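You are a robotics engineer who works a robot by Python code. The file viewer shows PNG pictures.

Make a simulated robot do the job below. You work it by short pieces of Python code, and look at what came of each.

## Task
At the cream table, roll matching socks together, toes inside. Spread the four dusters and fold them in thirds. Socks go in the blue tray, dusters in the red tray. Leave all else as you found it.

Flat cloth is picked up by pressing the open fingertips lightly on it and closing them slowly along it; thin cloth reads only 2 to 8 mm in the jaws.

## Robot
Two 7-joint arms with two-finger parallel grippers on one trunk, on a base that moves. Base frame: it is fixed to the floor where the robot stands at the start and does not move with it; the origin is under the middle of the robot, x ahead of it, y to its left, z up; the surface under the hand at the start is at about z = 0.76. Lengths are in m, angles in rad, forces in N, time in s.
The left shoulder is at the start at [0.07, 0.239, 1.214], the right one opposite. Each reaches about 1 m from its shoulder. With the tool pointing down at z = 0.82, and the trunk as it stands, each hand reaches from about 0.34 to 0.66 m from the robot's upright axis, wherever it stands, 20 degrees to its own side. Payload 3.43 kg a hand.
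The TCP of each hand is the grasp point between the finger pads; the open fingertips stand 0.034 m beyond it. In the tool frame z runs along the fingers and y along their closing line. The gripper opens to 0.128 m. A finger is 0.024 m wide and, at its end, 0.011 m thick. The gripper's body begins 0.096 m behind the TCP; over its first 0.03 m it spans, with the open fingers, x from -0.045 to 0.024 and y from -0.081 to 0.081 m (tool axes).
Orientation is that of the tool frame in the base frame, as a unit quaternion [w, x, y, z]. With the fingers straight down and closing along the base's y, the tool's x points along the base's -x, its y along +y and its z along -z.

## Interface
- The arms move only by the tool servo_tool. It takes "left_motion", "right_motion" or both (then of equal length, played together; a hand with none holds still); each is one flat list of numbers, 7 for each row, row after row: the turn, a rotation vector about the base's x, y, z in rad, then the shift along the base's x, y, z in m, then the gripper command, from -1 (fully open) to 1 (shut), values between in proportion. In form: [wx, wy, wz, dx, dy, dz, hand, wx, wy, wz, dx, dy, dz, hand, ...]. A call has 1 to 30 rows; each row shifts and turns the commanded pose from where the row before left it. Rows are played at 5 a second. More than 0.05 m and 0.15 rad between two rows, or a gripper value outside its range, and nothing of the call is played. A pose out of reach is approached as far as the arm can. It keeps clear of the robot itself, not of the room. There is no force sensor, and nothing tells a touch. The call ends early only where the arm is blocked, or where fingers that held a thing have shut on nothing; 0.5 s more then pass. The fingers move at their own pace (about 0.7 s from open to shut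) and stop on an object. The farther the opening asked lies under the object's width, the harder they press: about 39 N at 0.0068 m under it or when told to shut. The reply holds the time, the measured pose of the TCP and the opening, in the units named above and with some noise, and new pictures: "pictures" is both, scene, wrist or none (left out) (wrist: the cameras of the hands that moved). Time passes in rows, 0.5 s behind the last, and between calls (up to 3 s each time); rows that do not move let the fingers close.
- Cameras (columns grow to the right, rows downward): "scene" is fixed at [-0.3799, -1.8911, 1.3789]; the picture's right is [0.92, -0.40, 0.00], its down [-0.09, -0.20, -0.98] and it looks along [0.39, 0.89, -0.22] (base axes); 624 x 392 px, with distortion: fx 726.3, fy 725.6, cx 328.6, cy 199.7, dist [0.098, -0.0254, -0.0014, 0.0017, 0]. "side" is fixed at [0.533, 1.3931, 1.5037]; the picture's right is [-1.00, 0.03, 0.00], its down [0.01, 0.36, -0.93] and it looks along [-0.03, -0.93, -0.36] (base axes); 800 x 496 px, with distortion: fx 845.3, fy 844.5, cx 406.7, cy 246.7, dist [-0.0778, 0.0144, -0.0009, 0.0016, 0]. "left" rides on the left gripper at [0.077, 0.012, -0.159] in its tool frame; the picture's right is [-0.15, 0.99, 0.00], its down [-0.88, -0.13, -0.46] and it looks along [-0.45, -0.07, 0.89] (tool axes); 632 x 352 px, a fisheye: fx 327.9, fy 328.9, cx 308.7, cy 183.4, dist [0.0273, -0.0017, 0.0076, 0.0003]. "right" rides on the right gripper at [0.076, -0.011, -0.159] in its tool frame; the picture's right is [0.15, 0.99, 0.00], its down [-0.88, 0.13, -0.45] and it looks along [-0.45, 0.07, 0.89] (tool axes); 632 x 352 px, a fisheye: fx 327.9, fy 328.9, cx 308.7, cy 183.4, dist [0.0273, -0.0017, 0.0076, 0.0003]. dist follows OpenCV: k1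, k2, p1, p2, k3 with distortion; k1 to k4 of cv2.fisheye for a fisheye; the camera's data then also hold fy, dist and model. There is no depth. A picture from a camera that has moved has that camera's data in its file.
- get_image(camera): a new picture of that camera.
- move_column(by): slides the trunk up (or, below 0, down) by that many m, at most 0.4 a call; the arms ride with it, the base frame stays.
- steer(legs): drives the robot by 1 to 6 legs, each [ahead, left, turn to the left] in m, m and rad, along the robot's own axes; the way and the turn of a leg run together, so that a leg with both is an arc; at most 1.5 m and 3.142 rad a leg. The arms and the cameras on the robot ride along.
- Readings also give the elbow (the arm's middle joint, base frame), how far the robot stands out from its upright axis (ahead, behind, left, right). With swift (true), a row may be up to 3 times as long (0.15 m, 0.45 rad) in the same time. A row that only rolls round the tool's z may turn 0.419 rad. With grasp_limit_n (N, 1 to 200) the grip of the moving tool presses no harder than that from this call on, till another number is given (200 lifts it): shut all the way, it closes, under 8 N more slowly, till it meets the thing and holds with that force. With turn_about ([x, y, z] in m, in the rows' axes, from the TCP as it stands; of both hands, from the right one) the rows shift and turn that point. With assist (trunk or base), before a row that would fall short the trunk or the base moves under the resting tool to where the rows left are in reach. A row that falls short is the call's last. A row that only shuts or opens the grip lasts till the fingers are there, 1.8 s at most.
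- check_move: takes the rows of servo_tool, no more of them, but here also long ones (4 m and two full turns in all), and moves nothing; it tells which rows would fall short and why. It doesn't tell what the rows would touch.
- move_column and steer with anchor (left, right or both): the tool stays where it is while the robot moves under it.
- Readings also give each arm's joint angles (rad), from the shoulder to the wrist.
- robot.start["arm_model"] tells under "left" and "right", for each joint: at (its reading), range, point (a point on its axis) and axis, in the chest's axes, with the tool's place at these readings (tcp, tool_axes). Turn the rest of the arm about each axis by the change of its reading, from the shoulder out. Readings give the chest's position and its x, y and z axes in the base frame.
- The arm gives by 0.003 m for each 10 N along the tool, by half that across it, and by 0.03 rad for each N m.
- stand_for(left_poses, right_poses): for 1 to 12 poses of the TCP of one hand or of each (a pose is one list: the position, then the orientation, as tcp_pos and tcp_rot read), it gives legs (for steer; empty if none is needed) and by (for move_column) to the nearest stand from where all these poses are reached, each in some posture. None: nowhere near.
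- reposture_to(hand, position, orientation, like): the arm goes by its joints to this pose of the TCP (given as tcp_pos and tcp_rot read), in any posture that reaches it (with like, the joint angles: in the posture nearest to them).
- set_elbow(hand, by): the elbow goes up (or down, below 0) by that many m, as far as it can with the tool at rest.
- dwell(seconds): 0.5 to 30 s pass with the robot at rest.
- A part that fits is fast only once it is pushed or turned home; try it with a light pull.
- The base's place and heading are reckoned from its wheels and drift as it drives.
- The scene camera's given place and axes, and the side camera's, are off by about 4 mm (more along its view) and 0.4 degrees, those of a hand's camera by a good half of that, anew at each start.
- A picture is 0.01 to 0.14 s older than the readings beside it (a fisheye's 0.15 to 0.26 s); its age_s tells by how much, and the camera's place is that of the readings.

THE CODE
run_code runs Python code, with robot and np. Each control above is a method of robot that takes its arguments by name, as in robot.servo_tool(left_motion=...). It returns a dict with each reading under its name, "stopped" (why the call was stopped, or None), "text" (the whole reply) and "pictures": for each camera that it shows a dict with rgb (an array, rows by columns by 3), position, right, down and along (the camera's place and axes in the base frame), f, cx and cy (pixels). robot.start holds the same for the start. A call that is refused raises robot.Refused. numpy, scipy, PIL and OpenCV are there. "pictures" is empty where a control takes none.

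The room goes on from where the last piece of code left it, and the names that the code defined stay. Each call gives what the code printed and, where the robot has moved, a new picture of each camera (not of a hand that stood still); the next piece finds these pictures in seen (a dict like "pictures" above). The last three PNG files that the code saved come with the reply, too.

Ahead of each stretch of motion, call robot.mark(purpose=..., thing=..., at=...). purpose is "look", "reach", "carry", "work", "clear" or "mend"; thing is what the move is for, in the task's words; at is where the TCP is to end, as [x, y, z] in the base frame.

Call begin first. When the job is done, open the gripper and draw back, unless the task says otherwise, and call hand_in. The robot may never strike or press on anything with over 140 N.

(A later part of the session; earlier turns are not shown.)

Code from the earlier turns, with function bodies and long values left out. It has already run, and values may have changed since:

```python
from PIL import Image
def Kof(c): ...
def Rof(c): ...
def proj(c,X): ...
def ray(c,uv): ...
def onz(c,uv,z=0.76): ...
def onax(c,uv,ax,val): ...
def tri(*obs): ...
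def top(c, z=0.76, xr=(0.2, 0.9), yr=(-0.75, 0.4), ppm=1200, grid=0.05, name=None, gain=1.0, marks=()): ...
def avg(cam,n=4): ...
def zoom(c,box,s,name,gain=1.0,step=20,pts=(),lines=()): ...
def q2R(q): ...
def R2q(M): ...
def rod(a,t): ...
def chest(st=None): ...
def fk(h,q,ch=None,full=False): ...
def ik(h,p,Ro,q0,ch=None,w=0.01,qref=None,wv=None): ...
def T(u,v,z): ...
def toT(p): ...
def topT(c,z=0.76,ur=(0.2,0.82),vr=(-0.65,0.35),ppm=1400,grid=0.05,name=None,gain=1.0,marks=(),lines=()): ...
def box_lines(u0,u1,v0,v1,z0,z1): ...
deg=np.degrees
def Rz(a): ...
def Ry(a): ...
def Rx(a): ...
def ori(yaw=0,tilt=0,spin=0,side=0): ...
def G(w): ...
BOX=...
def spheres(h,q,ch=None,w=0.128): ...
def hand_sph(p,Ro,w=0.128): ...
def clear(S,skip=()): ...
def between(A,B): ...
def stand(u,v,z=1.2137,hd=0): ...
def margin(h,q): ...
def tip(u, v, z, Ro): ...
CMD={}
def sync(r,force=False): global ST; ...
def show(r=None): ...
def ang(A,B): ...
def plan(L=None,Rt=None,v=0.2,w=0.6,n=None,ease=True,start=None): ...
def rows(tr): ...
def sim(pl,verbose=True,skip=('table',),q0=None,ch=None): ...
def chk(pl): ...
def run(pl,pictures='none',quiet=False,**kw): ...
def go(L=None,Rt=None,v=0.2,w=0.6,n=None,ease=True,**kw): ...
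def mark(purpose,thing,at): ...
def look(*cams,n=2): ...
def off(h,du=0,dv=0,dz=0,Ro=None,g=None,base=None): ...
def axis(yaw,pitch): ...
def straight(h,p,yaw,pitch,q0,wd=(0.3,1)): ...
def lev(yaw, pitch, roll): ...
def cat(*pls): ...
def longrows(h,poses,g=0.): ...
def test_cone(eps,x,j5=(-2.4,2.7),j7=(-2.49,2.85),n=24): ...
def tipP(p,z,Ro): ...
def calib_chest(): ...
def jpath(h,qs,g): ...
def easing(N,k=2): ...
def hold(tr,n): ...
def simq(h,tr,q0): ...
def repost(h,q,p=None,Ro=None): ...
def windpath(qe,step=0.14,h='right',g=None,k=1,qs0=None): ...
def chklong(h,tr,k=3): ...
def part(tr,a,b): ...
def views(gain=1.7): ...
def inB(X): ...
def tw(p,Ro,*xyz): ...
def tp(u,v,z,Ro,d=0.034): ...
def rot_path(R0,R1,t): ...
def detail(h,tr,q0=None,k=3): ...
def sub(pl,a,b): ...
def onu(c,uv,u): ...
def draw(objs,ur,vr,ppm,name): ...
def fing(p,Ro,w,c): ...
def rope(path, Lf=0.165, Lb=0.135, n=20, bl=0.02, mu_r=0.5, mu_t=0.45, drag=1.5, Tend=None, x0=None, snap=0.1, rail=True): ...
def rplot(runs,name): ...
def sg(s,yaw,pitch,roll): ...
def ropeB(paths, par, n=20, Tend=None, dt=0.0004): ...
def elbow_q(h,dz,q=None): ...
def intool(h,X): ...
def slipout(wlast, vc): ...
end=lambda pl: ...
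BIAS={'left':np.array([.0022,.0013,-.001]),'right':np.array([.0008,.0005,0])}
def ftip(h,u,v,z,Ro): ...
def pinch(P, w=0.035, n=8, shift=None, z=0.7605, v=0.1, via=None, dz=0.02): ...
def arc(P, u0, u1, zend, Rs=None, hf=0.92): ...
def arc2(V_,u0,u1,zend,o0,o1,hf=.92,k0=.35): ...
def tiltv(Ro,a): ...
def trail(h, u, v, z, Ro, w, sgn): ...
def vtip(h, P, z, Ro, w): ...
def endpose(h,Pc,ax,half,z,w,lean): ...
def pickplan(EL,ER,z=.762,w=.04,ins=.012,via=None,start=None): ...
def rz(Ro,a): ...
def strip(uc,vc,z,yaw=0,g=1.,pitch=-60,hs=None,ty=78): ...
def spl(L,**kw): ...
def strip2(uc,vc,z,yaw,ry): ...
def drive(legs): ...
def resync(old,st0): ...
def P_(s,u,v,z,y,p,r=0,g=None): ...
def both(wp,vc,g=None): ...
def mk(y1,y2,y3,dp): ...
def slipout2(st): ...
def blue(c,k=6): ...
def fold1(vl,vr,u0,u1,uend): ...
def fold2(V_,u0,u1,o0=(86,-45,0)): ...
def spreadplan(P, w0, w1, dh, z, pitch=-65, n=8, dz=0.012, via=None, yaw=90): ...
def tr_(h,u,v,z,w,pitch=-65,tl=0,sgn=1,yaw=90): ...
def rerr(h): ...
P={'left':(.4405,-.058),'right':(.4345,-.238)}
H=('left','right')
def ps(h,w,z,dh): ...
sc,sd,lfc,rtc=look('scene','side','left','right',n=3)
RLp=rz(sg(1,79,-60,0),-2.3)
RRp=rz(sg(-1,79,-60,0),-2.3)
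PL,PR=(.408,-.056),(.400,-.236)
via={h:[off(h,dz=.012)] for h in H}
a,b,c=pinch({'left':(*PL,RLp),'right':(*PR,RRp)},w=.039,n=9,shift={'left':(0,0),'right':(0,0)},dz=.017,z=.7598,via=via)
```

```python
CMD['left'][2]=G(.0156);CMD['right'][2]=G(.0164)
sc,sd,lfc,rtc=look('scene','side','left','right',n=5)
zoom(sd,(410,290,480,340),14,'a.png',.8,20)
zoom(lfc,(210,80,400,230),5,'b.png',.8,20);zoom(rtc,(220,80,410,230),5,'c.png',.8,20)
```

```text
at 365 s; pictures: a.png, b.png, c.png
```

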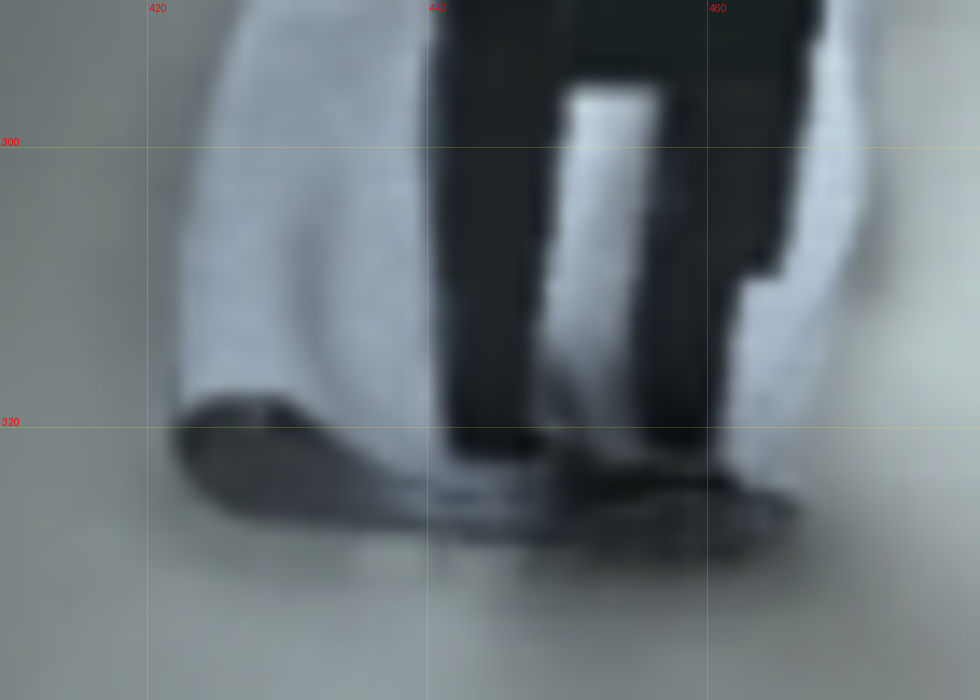

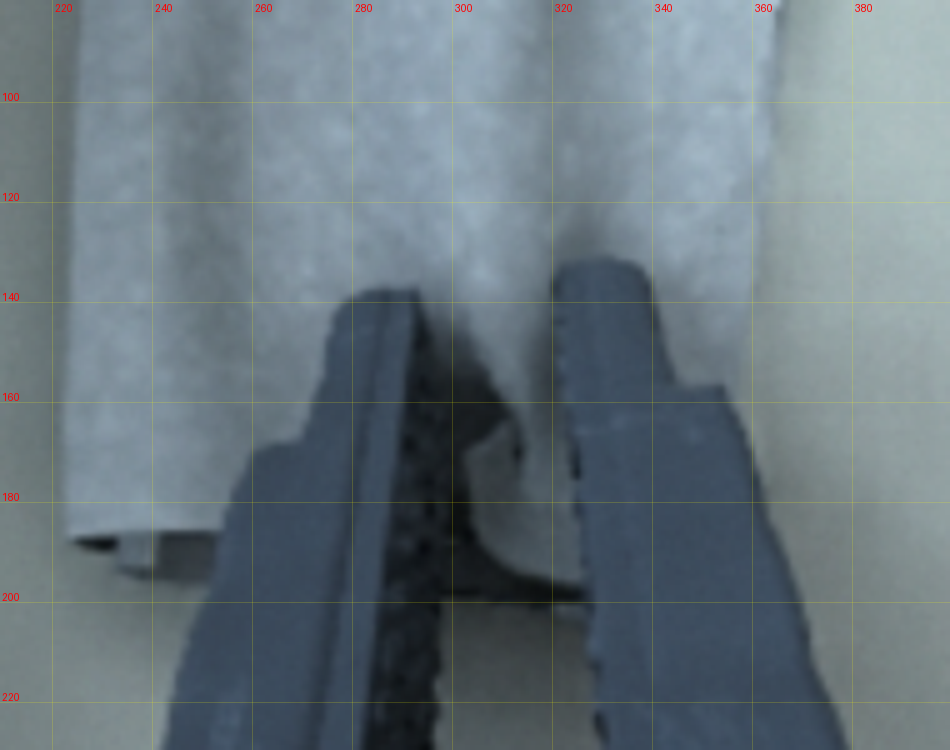

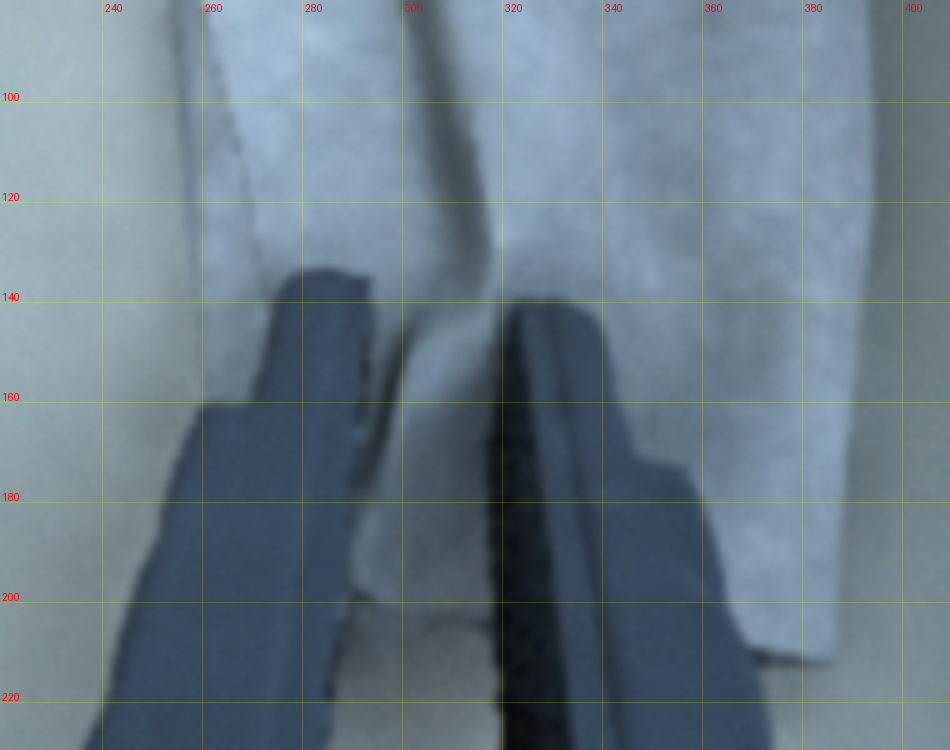

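```python
pl=plan([off('left',dz=-.0025),off('left',dz=-.0025,g=1)],[off('right',dz=-.0025),off('right',dz=-.0025,g=1)],n=5,ease=False)
pl={h:hold(t,7) for h,t in pl.items()}
run(pl)
sc,sd,lfc,rtc=look('scene','side','left','right',n=4)
zoom(sd,(410,290,480,340),14,'a.png',.8,20)
zoom(lfc,(210,40,400,230),4,'b.png',.8,20);zoom(rtc,(220,40,410,230),4,'c.png',.8,20)
```

```text
t 367.4 stopped None chest [-0.092 -0.219  1.214]
left [ 0.4062 -0.0393  0.7991] err [-0.7 -0.4  1.9] rot 0.2 w 0.0021 q [ 1.47  0.92 -2.07  2.04 -1.75  0.57 -0.31] el [0.25 0.34 1.17] (0.13, 'wrist', 'shelf')
right [ 0.3968 -0.2501  0.7993] err [-0.4 -0.2  1.9] rot 0.4 w 0.0036 q [ 0.96  0.65 -1.41  2.07 -2.12  1.05  0.02] el [ 0.27 -0.69  1.01] (0.059, 'body', 'yellow')
at 367 s; pictures: scene, right, left, side, a.png, b.png, c.png
```

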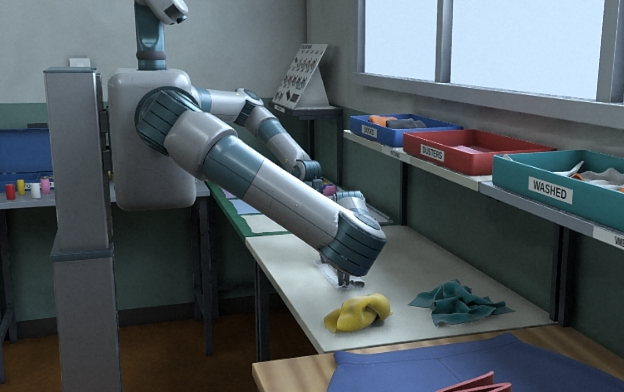

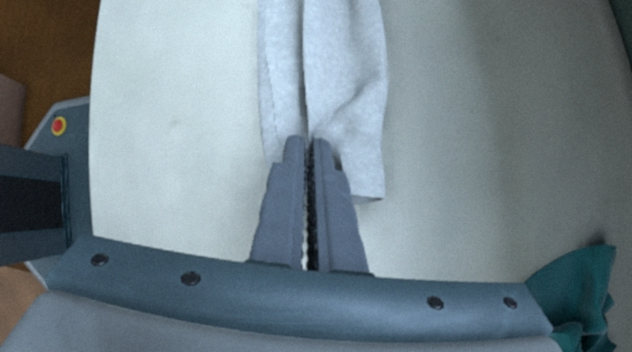

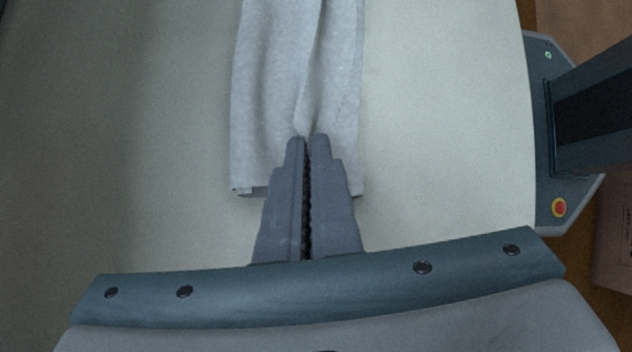

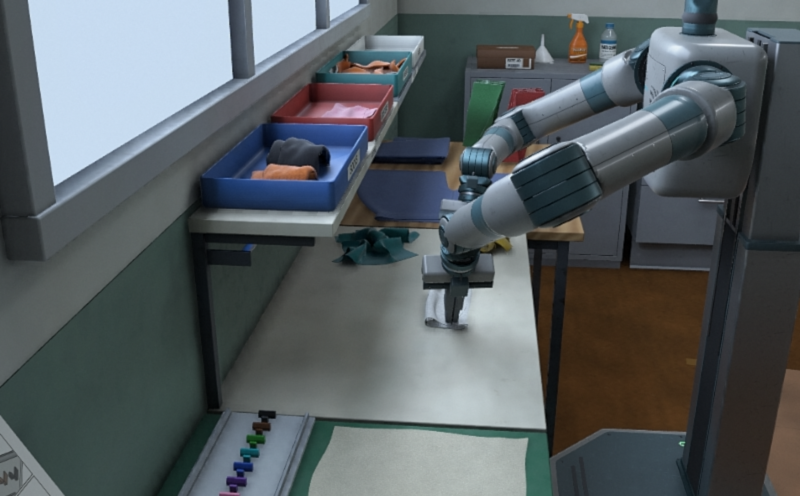

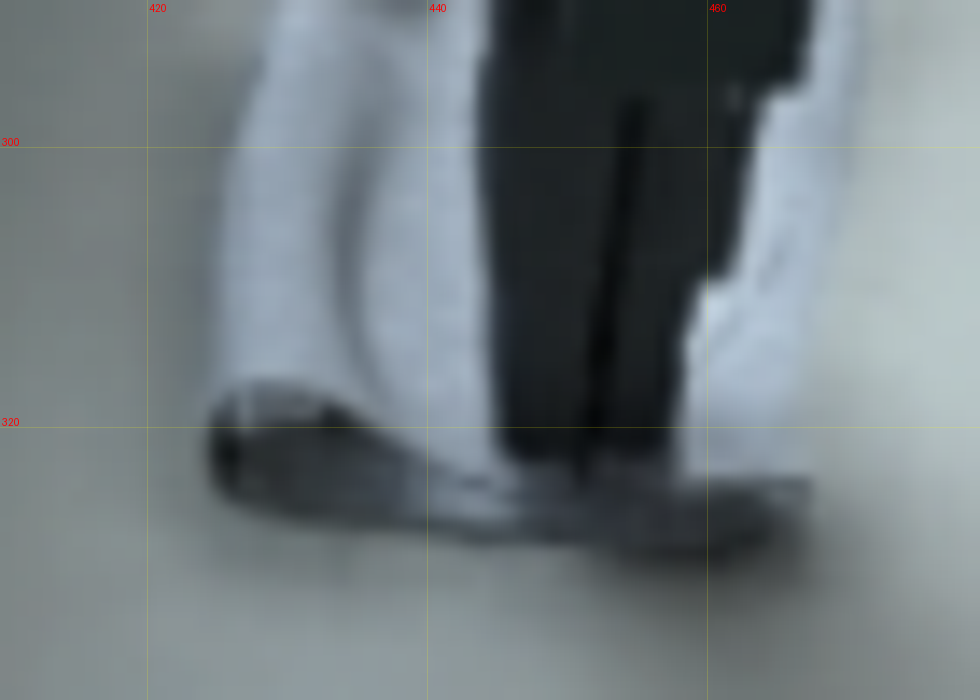

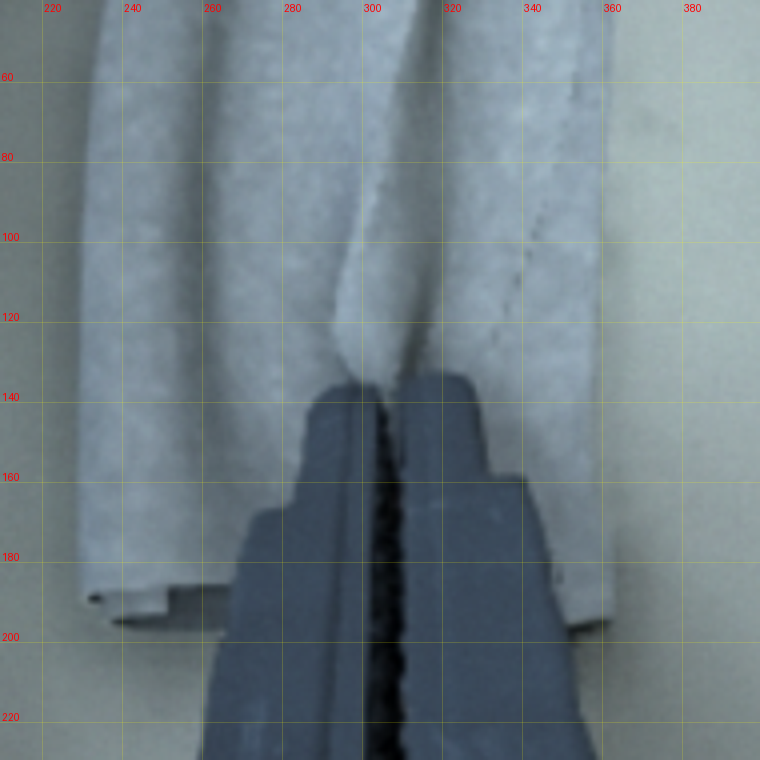

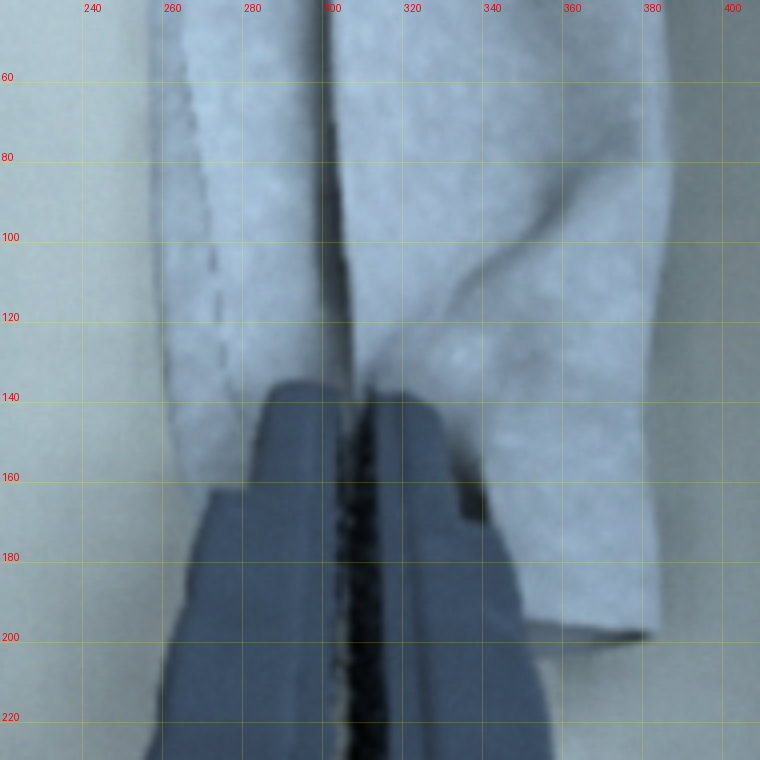

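```python
BIAS['left']=np.array([.0006,.0003,0]);BIAS['right']=np.array([.0004,.0002,0])
pl=plan([off('left',g=G(.042))],[off('right',g=G(.042))],n=6,ease=False)
mark('mend','grey duster: flatten the ridge again',CMD['left'][0]);run(pl)
sc,sd,lfc,rtc=look('scene','side','left','right',n=3)
zoom(sd,(410,270,490,340),11,'a.png',.8,20)
topT(blue(lfc,2),.769,(.33,.53),(-.30,.02),3000,.02,'b.png');topT(blue(rtc,2),.769,(.33,.53),(-.30,.02),3000,.02,'c.png')
```

```text
t 370.2 stopped None chest [-0.093 -0.219  1.214]
left [ 0.4061 -0.0391  0.7991] err [-0.8 -0.2  1.9] rot 0.4 w 0.0416 q [ 1.47  0.92 -2.07  2.04 -1.76  0.57 -0.3 ] el [0.25 0.34 1.17] (0.131, 'wrist', 'shelf')
right [ 0.3965 -0.2501  0.7992] err [-0.7 -0.3  1.8] rot 0.2 w 0.0416 q [ 0.96  0.65 -1.41  2.07 -2.13  1.06  0.03] el [ 0.27 -0.69  1.01] (0.061, 'body', 'yellow')
at 370 s; pictures: scene, right, left, side, a.png, b.png, c.png
```

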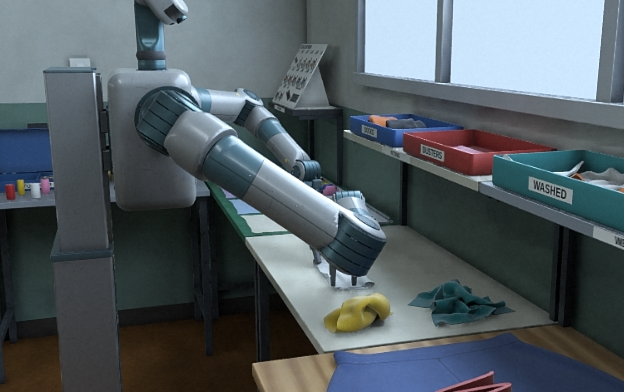

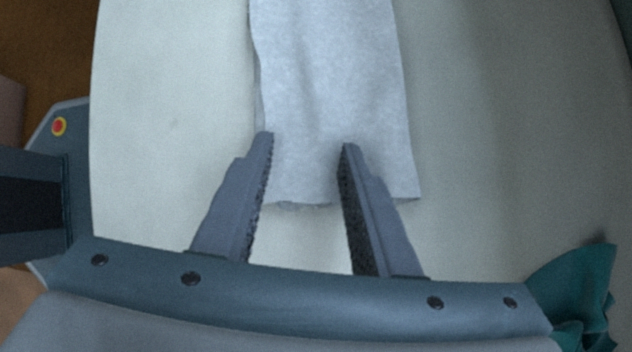

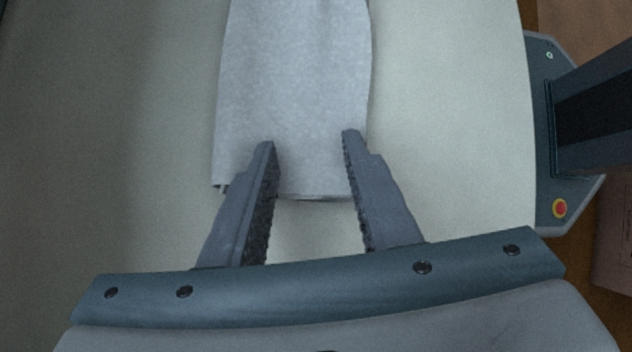

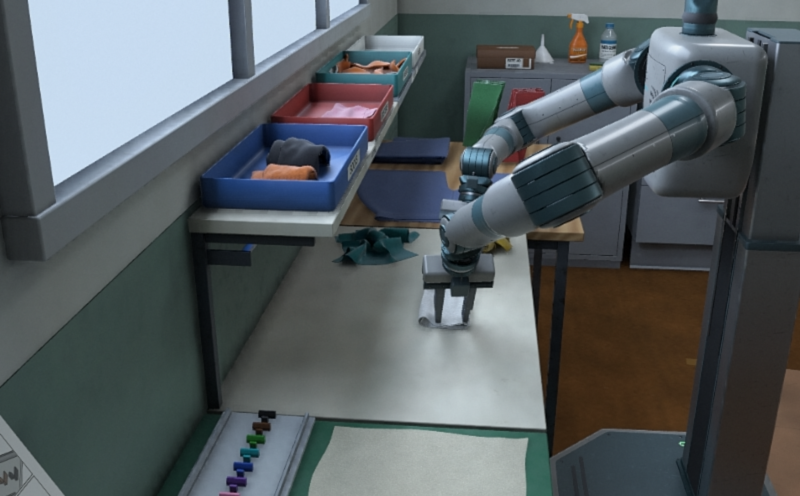

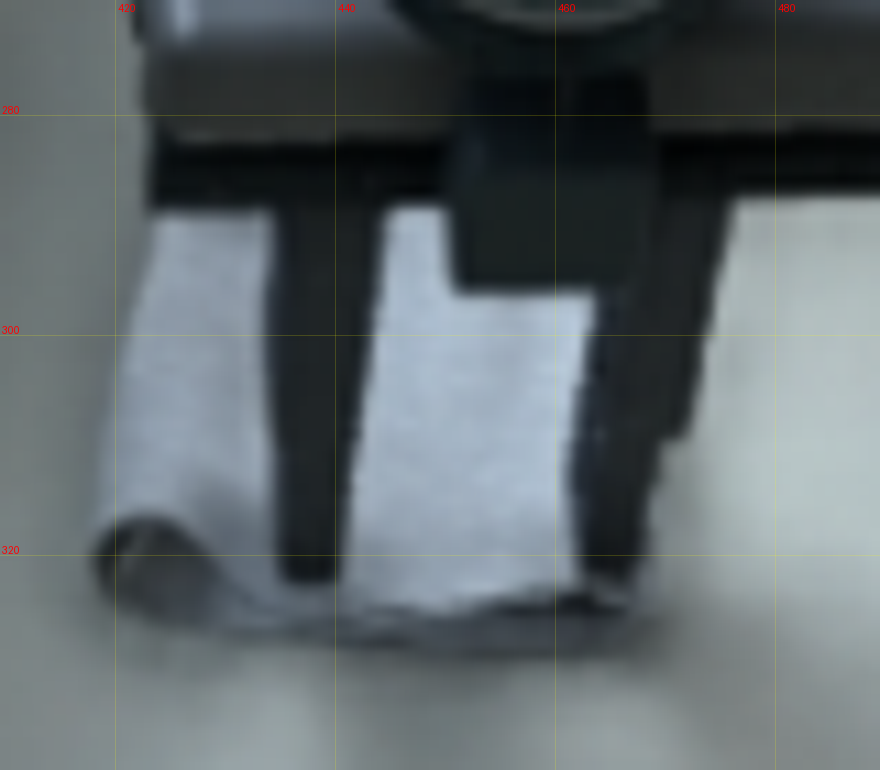

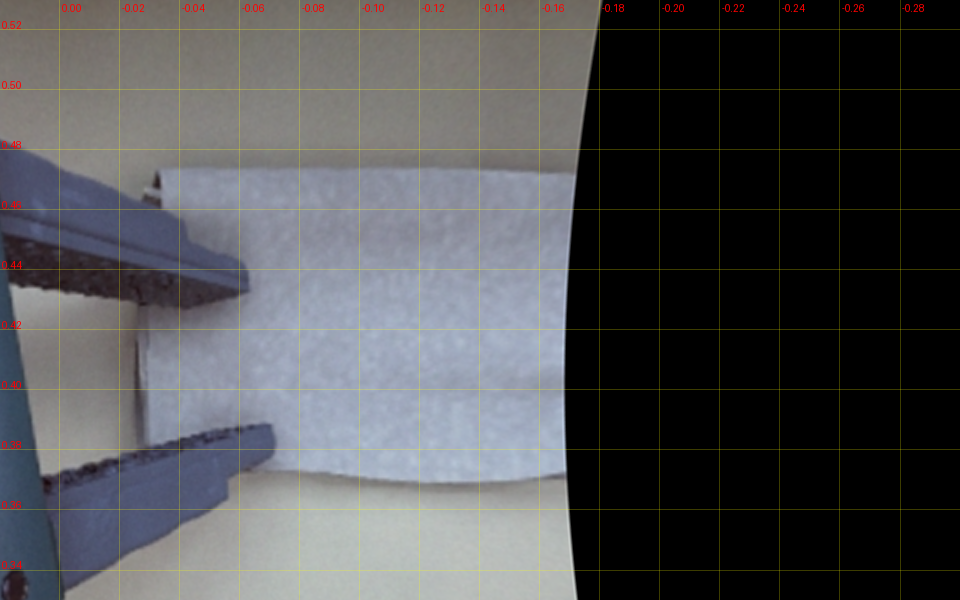

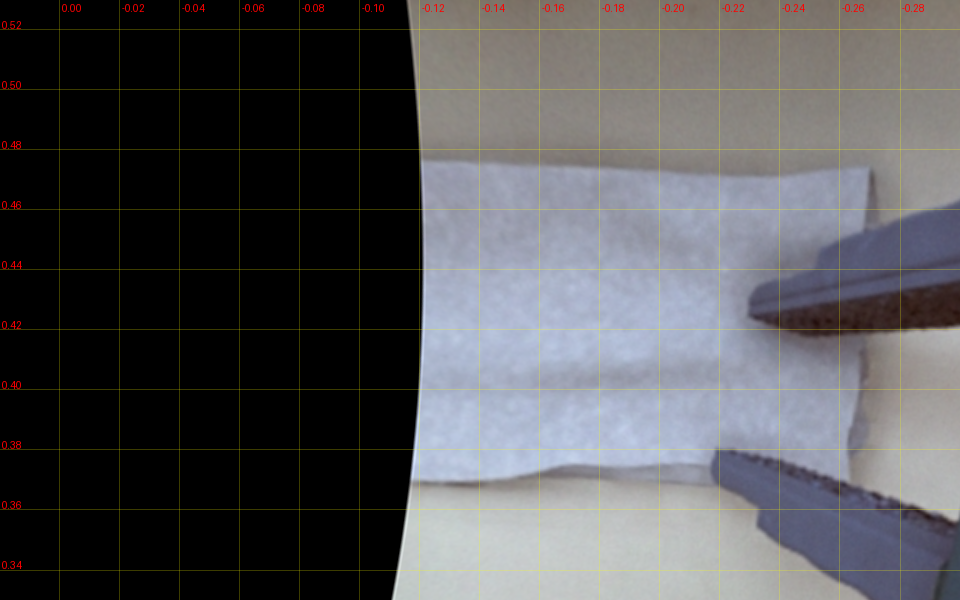

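```python
BOX['table']=(0.2425,0.79,-0.606,0.31,0.72,0.76)
slide=plan([off('left',du=-.161)],[off('right',du=-.157)],v=.09)
VCs=-.147;HSs=.088
def clampP(u,vc,z,yaw,pitch,g,hs=None,back=0):
    o=[]
    for h,s in(('left',1),('right',-1)):
        Ro=sg(s,yaw,pitch,-90);o.append((tp(u,vc+s*(hs or HSs),z,Ro,.034+back)+T(*BIAS[h]),Ro,g))
    return o
for yaw,pitch in((45,-45),(55,-45),(65,-45),(55,-38),(65,-35)):
    mid=[(tp(.225,VCs+s*.125,.80,sg(s,72,-52,-45)),sg(s,72,-52,-45),G(.06)) for s in(1,-1)]
    L=[[off(h,dz=.02,base=end(slide)[h]) for h in H],mid,clampP(.20,VCs,.772,yaw,pitch,G(.07),hs=.115),clampP(.232,VCs,.766,yaw,pitch,G(.07))]
    ap=spl(L,v=.12,w=.7,start=end(slide))
    L=[clampP(.27,VCs-.01,.87,yaw,pitch,1.),clampP(.40,-.25,1.12,yaw,pitch-3,1.),clampP(.52,-.33,1.27,yaw,-48,1.),clampP(.70,-.36,1.26,yaw,-48,1.),clampP(.72,-.36,1.195,yaw,-50,1.),clampP(.69,-.36,1.15,yaw,-53,1.),clampP(.65,-.36,1.112,yaw,-55,1.)]
    ca=spl(L,v=.2,start=end(ap))
    print(yaw,pitch);q=sim(cat(slide,ap));q=sim(ca,q0=q)
```

```text
,  1.95])}
  ik short right 1 0.012 0.018 [ 0.57  0.81 -1.45  2.48 -2.83  0.98  2.08]
  ik short left 2 0.017 0.039 [-0.27  0.62 -0.01  2.48 -2.02  1.36  1.04]
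  ik short right 2 0.027 0.046 [ 0.96  0.82 -1.77  2.48 -2.83  0.87  2.33]
  ik short left 3 0.026 0.063 [-0.13  0.44  0.11  2.48 -1.96  1.66  1.03]
  ik short right 3 0.037 0.07 [ 1.32  0.78 -2.04  2.48 -2.83  0.74  2.56]
  ik short left 4 0.031 0.078 [ 0.05  0.25  0.22  2.48 -1.94  1.98  1.07]
  ik short right 4 0.04 0.085 [ 1.62  0.72 -2.24  2.48 -2.83  0.61  2.76]
  ik short left 5 0.033 0.084 [ 0.19  0.33  0.12  2.48 -1.88  1.98  1.25]
  ik short right 5 0.04 0.091 [ 1.88  0.67 -2.39  2.48 -2.83  0.48  2.91]
  ik short left 6 0.031 0.08 [ 0.35  0.38  0.02  2.48 -1.83  1.98  1.42]
  ik short right 6 0.035 0.085 [ 2.08  0.65 -2.48  2.48 -2.78  0.37  2.97]
  ik short left 7 0.025 0.065 [ 0.51  0.41 -0.08  2.48 -1.79  1.98  1.58]
  ik short right 7 0.027 0.068 [ 2.24  0.66 -2.54  2.48 -2.63  0.28  2.89]
  ik short left 8 0.016 0.041 [ 0.65  0.41 -0.17  2.48 -1.77  1.98  1.72]
  ik short right 8 0.016 0.041 [ 2.35  0.71 -2.54  2.48 -2.26  0.25  2.57]
rows 26 worst {'left': (-0.005, 'cam', 'win', 23), 'right': (-0.004, 'cam', 'win', 23)} between (0.151, 'finger', 'finger', 1) {'left': array([ 1.3 ,  0.12, -0.66,  1.35, -2.02,  1.7 ,  1.36]), 'right': array([ 2.05,  0.74, -2.09,  1.36, -0.78,  0.99,  0.8 ])}
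55 -38
  ik short right 13 0.004 0.008 [ 0.8   0.71 -1.47  2.48 -2.44  1.21  0.55]
  ik short right 14 0.009 0.016 [ 0.9   0.75 -1.6   2.48 -2.47  1.1   0.73]
  ik short right 15 0.014 0.025 [ 1.07  0.78 -1.82  2.48 -2.55  0.95  0.99]
  ik short left 16 0.005 0.012 [ 0.97  1.31 -1.72  2.48 -2.23  0.64  0.51]
  ik short right 16 0.018 0.034 [ 1.28  0.75 -2.1   2.48 -2.71  0.81  1.33]
  ik short left 17 0.007 0.016 [ 0.8   1.34 -1.56  2.48 -2.21  0.63  0.58]
  ik short right 17 0.022 0.042 [ 1.35  0.75 -2.21  2.48 -2.83  0.75  1.57]
  ik short left 18 0.009 0.022 [ 0.57  1.36 -1.33  2.48 -2.21  0.63  0.67]
  ik short right 18 0.026 0.049 [ 1.28  0.79 -2.16  2.48 -2.83  0.75  1.63]
  ik short left 19 0.009 0.023 [ 0.31  1.36 -1.09  2.48 -2.22  0.6   0.75]
  ik short right 19 0.028 0.053 [ 1.13  0.86 -2.02  2.48 -2.83  0.76  1.64]
  ik short left 20 0.009 0.021 [ 0.04  1.35 -0.85  2.48 -2.24  0.57  0.84]
  ik short right 20 0.029 0.055 [ 0.91  0.91 -1.82  2.48 -2.83  0.77  1.63]
  ik short left 21 0.008 0.019 [-0.23  1.3  -0.59  2.48 -2.25  0.56  0.9 ]
  ik short right 21 0.03 0.054 [ 0.65  0.94 -1.58  2.48 -2.83  0.79  1.61]
  ik short left 22 0.007 0.016 [-0.46  1.2  -0.36  2.48 -2.23  0.59  0.92]
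  ik short right 22 0.029 0.052 [ 0.37  0.93 -1.32  2.48 -2.83  0.8   1.58]
  ik short left 23 0.005 0.012 [-0.6   1.07 -0.2   2.48 -2.2   0.64  0.92]
  ik short right 23 0.027 0.048 [ 0.11  0.89 -1.09  2.48 -2.83  0.82  1.55]
  ik short right 24 0.024 0.043 [-0.1   0.81 -0.89  2.48 -2.83  0.83  1.53]
  ik short right 25 0.021 0.037 [-0.26  0.72 -0.74  2.48 -2.83  0.84  1.51]
  ik short right 26 0.018 0.03 [-0.34  0.64 -0.67  2.48 -2.83  0.86  1.51]
  ik short right 27 0.008 0.012 [-0.28  0.57 -0.68  2.48 -2.83  0.97  1.5 ]
rows 28 worst {'left': (0.086, 'body', 'table', 28), 'right': (0.019, 'body', 'yellow', 18)} between (0.155, 'finger', 'finger', 28) {'left': array([-0.57,  0.71, -0.13,  2.46, -2.27,  0.85,  1.1 ]), 'right': array([-0.25,  0.54, -0.68,  2.48, -2.83,  1.02,  1.5 ])}
  ik short left 1 0.005 0.011 [-0.55  0.65 -0.06  2.48 -2.21  0.95  1.06]
  ik short right 1 0.014 0.02 [-0.16  0.59 -0.74  2.48 -2.83  1.    1.6 ]
  ik short left 2 0.021 0.049 [-0.45  0.47  0.11  2.48 -2.06  1.22  0.94]
  ik short right 2 0.035 0.053 [ 0.09  0.72 -0.94  2.48 -2.83  0.95  1.83]
  ik short left 3 0.034 0.082 [-0.28  0.25  0.27  2.48 -1.99  1.57  0.9 ]
  ik short right 3 0.05 0.084 [ 0.47  0.84 -1.24  2.48 -2.83  0.88  2.12]
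  ik short left 4 0.044 0.108 [-0.05  0.03  0.43  2.48 -2.01  1.97  0.89]
  ik short right 4 0.059 0.11 [ 0.96  0.89 -1.64  2.48 -2.83  0.78  2.43]
  ik short left 5 0.05 0.124 [ 0.08  0.12  0.33  2.48 -1.97  1.98  1.09]
  ik short right 5 0.063 0.129 [ 1.44  0.87 -2.01  2.48 -2.83  0.65  2.71]
  ik short left 6 0.052 0.13 [ 0.23  0.22  0.21  2.48 -1.93  1.98  1.3 ]
  ik short right 6 0.06 0.135 [ 1.82  0.82 -2.27  2.48 -2.83  0.51  2.92]
  ik short left 7 0.049 0.124 [ 0.39  0.29  0.08  2.48 -1.91  1.98  1.5 ]
  ik short right 7 0.053 0.127 [ 2.06  0.8  -2.4   2.48 -2.75  0.41  2.97]
  ik short left 8 0.042 0.105 [ 0.56  0.33 -0.05  2.48 -1.89  1.98  1.68]
  ik short right 8 0.042 0.105 [ 2.26  0.78 -2.5   2.48 -2.65  0.32  2.97]
  ik short left 9 0.03 0.077 [ 0.7   0.34 -0.16  2.48 -1.89  1.98  1.83]
  ik short right 9 0.029 0.074 [ 2.4   0.81 -2.54  2.48 -2.39  0.28  2.78]
  ik short left 10 0.016 0.04 [ 0.83  0.34 -0.24  2.48 -1.89  1.98  1.95]
  ik short right 10 0.013 0.034 [ 2.5   0.85 -2.54  2.48 -2.12  0.29  2.55]
rows 26 worst {'left': (0.021, 'cam', 'win', 23), 'right': (0.021, 'cam', 'win', 23)} between (0.162, 'body', 'body', 26) {'left': array([ 1.29,  0.13, -0.69,  1.43, -2.1 ,  1.7 ,  1.58]), 'right': array([ 2.11,  0.75, -2.16,  1.48, -0.87,  0.86,  1.06])}
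65 -35
  ik short right 13 0.004 0.008 [ 0.8   0.72 -1.47  2.48 -2.44  1.21  0.55]
  ik short right 14 0.009 0.016 [ 0.9   0.76 -1.6   2.48 -2.47  1.1   0.74]
  ik short right 15 0.014 0.025 [ 1.08  0.78 -1.82  2.48 -2.55  0.95  0.99]
  ik short left 16 0.005 0.012 [ 0.97  1.31 -1.72  2.48 -2.23  0.64  0.51]
  ik short right 16 0.018 0.035 [ 1.28  0.75 -2.1   2.48 -2.72  0.81  1.34]
  ik short left 17 0.007 0.017 [ 0.79  1.34 -1.55  2.48 -2.21  0.63  0.59]
  ik short right 17 0.022 0.043 [ 1.34  0.75 -2.21  2.48 -2.83  0.75  1.57]
  ik short left 18 0.009 0.023 [ 0.56  1.36 -1.32  2.48 -2.21  0.63  0.67]
  ik short right 18 0.026 0.049 [ 1.28  0.79 -2.15  2.48 -2.83  0.75  1.63]
  ik short left 19 0.007 0.016 [ 0.37  1.37 -1.15  2.48 -2.2   0.58  0.75]
  ik short right 19 0.025 0.049 [ 1.14  0.86 -2.03  2.48 -2.83  0.74  1.65]
  ik short right 20 0.023 0.045 [ 0.95  0.92 -1.87  2.48 -2.83  0.72  1.66]
  ik short right 21 0.02 0.04 [ 0.73  0.96 -1.67  2.48 -2.83  0.72  1.65]
  ik short right 22 0.016 0.031 [ 0.49  0.97 -1.46  2.48 -2.83  0.71  1.65]
  ik short right 23 0.011 0.022 [ 0.26  0.96 -1.26  2.48 -2.83  0.71  1.66]
  ik short right 24 0.006 0.011 [ 0.07  0.93 -1.09  2.48 -2.83  0.7   1.68]
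rows 27 worst {'left': (0.062, 'body', 'table', 27), 'right': (0.019, 'body', 'yellow', 18)} between (0.161, 'finger', 'finger', 27) {'left': array([-0.09,  1.22, -0.85,  2.37, -2.45,  0.32,  1.48]), 'right': array([ 0.07,  0.8 , -1.01,  2.43, -2.78,  0.77,  1.69])}
  ik short right 2 0.014 0.027 [ 0.32  0.87 -1.15  2.48 -2.74  0.77  1.86]
  ik short left 3 0.011 0.027 [-0.07  1.22 -0.57  2.48 -2.09  0.54  1.34]
  ik short right 3 0.027 0.055 [ 0.77  0.94 -1.54  2.48 -2.83  0.66  2.19]
  ik short left 4 0.019 0.049 [-0.1   1.07 -0.31  2.48 -1.88  0.79  1.23]
  ik short right 4 0.035 0.076 [ 1.12  0.95 -1.81  2.48 -2.83  0.57  2.38]
  ik short left 5 0.025 0.065 [ 0.01  0.89 -0.16  2.48 -1.79  1.09  1.25]
  ik short right 5 0.038 0.088 [ 1.47  0.94 -2.06  2.48 -2.83  0.47  2.57]
  ik short left 6 0.028 0.071 [ 0.17  0.72 -0.09  2.48 -1.76  1.37  1.33]
  ik short right 6 0.037 0.089 [ 1.78  0.91 -2.26  2.48 -2.83  0.37  2.72]
  ik short left 7 0.026 0.067 [ 0.33  0.55 -0.04  2.48 -1.76  1.62  1.43]
  ik short right 7 0.031 0.078 [ 2.04  0.88 -2.42  2.48 -2.83  0.27  2.85]
  ik short left 8 0.021 0.053 [ 0.49  0.4  -0.02  2.48 -1.77  1.83  1.54]
  ik short right 8 0.022 0.056 [ 2.24  0.86 -2.54  2.48 -2.79  0.19  2.91]
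  ik short left 9 0.011 0.029 [ 0.62  0.29 -0.03  2.48 -1.8   1.98  1.64]
  ik short right 9 0.01 0.025 [ 2.36  0.9  -2.54  2.48 -2.3   0.18  2.48]
rows 26 worst {'left': (-0.005, 'cam', 'win', 23), 'right': (-0.005, 'cam', 'win', 23)} between (0.168, 'finger', 'finger', 1) {'left': array([ 1.28,  0.1 , -0.62,  1.35, -2.05,  1.73,  1.35]), 'right': array([ 2.04,  0.74, -2.08,  1.36, -0.79,  1.  ,  0.81])}
at 370 s; pictures: none, as the robot has not moved
```

```python
import inspect
cs,cd,cl,cr=look('scene','side','left','right')
a=zoom(cs,(0,0,624,392),1.3,None,step=0);b=zoom(cd,(0,0,800,496),1.03,None,step=0)
im=Image.new('RGB',(a.width+b.width,max(a.height,b.height)));im.paste(a,(0,0));im.paste(b,(a.width,0));im.save('a.png')
a=zoom(cl,(0,0,632,352),1.3,None,step=0);b=zoom(cr,(0,0,632,352),1.3,None,step=0)
im=Image.new('RGB',(a.width+b.width,max(a.height,b.height)));im.paste(a,(0,0));im.paste(b,(a.width,0));im.save('b.png')
topT(cd,.76,(0.2,.82),(-.65,.35),1200,name='c.png')
show()
```

```text
t 370.2 stopped None chest [-0.093 -0.219  1.214]
left [ 0.4061 -0.0391  0.7991] err [-0.8 -0.2  1.9] rot 0.4 w 0.0416 q [ 1.47  0.92 -2.07  2.04 -1.76  0.57 -0.3 ] el [0.25 0.34 1.17] (0.131, 'wrist', 'shelf')
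right [ 0.3965 -0.2501  0.7992] err [-0.7 -0.3  1.8] rot 0.2 w 0.0416 q [ 0.96  0.65 -1.41  2.07 -2.13  1.06  0.03] el [ 0.27 -0.69  1.01] (0.061, 'body', 'yellow')
at 370 s; pictures: a.png, b.png, c.png
```

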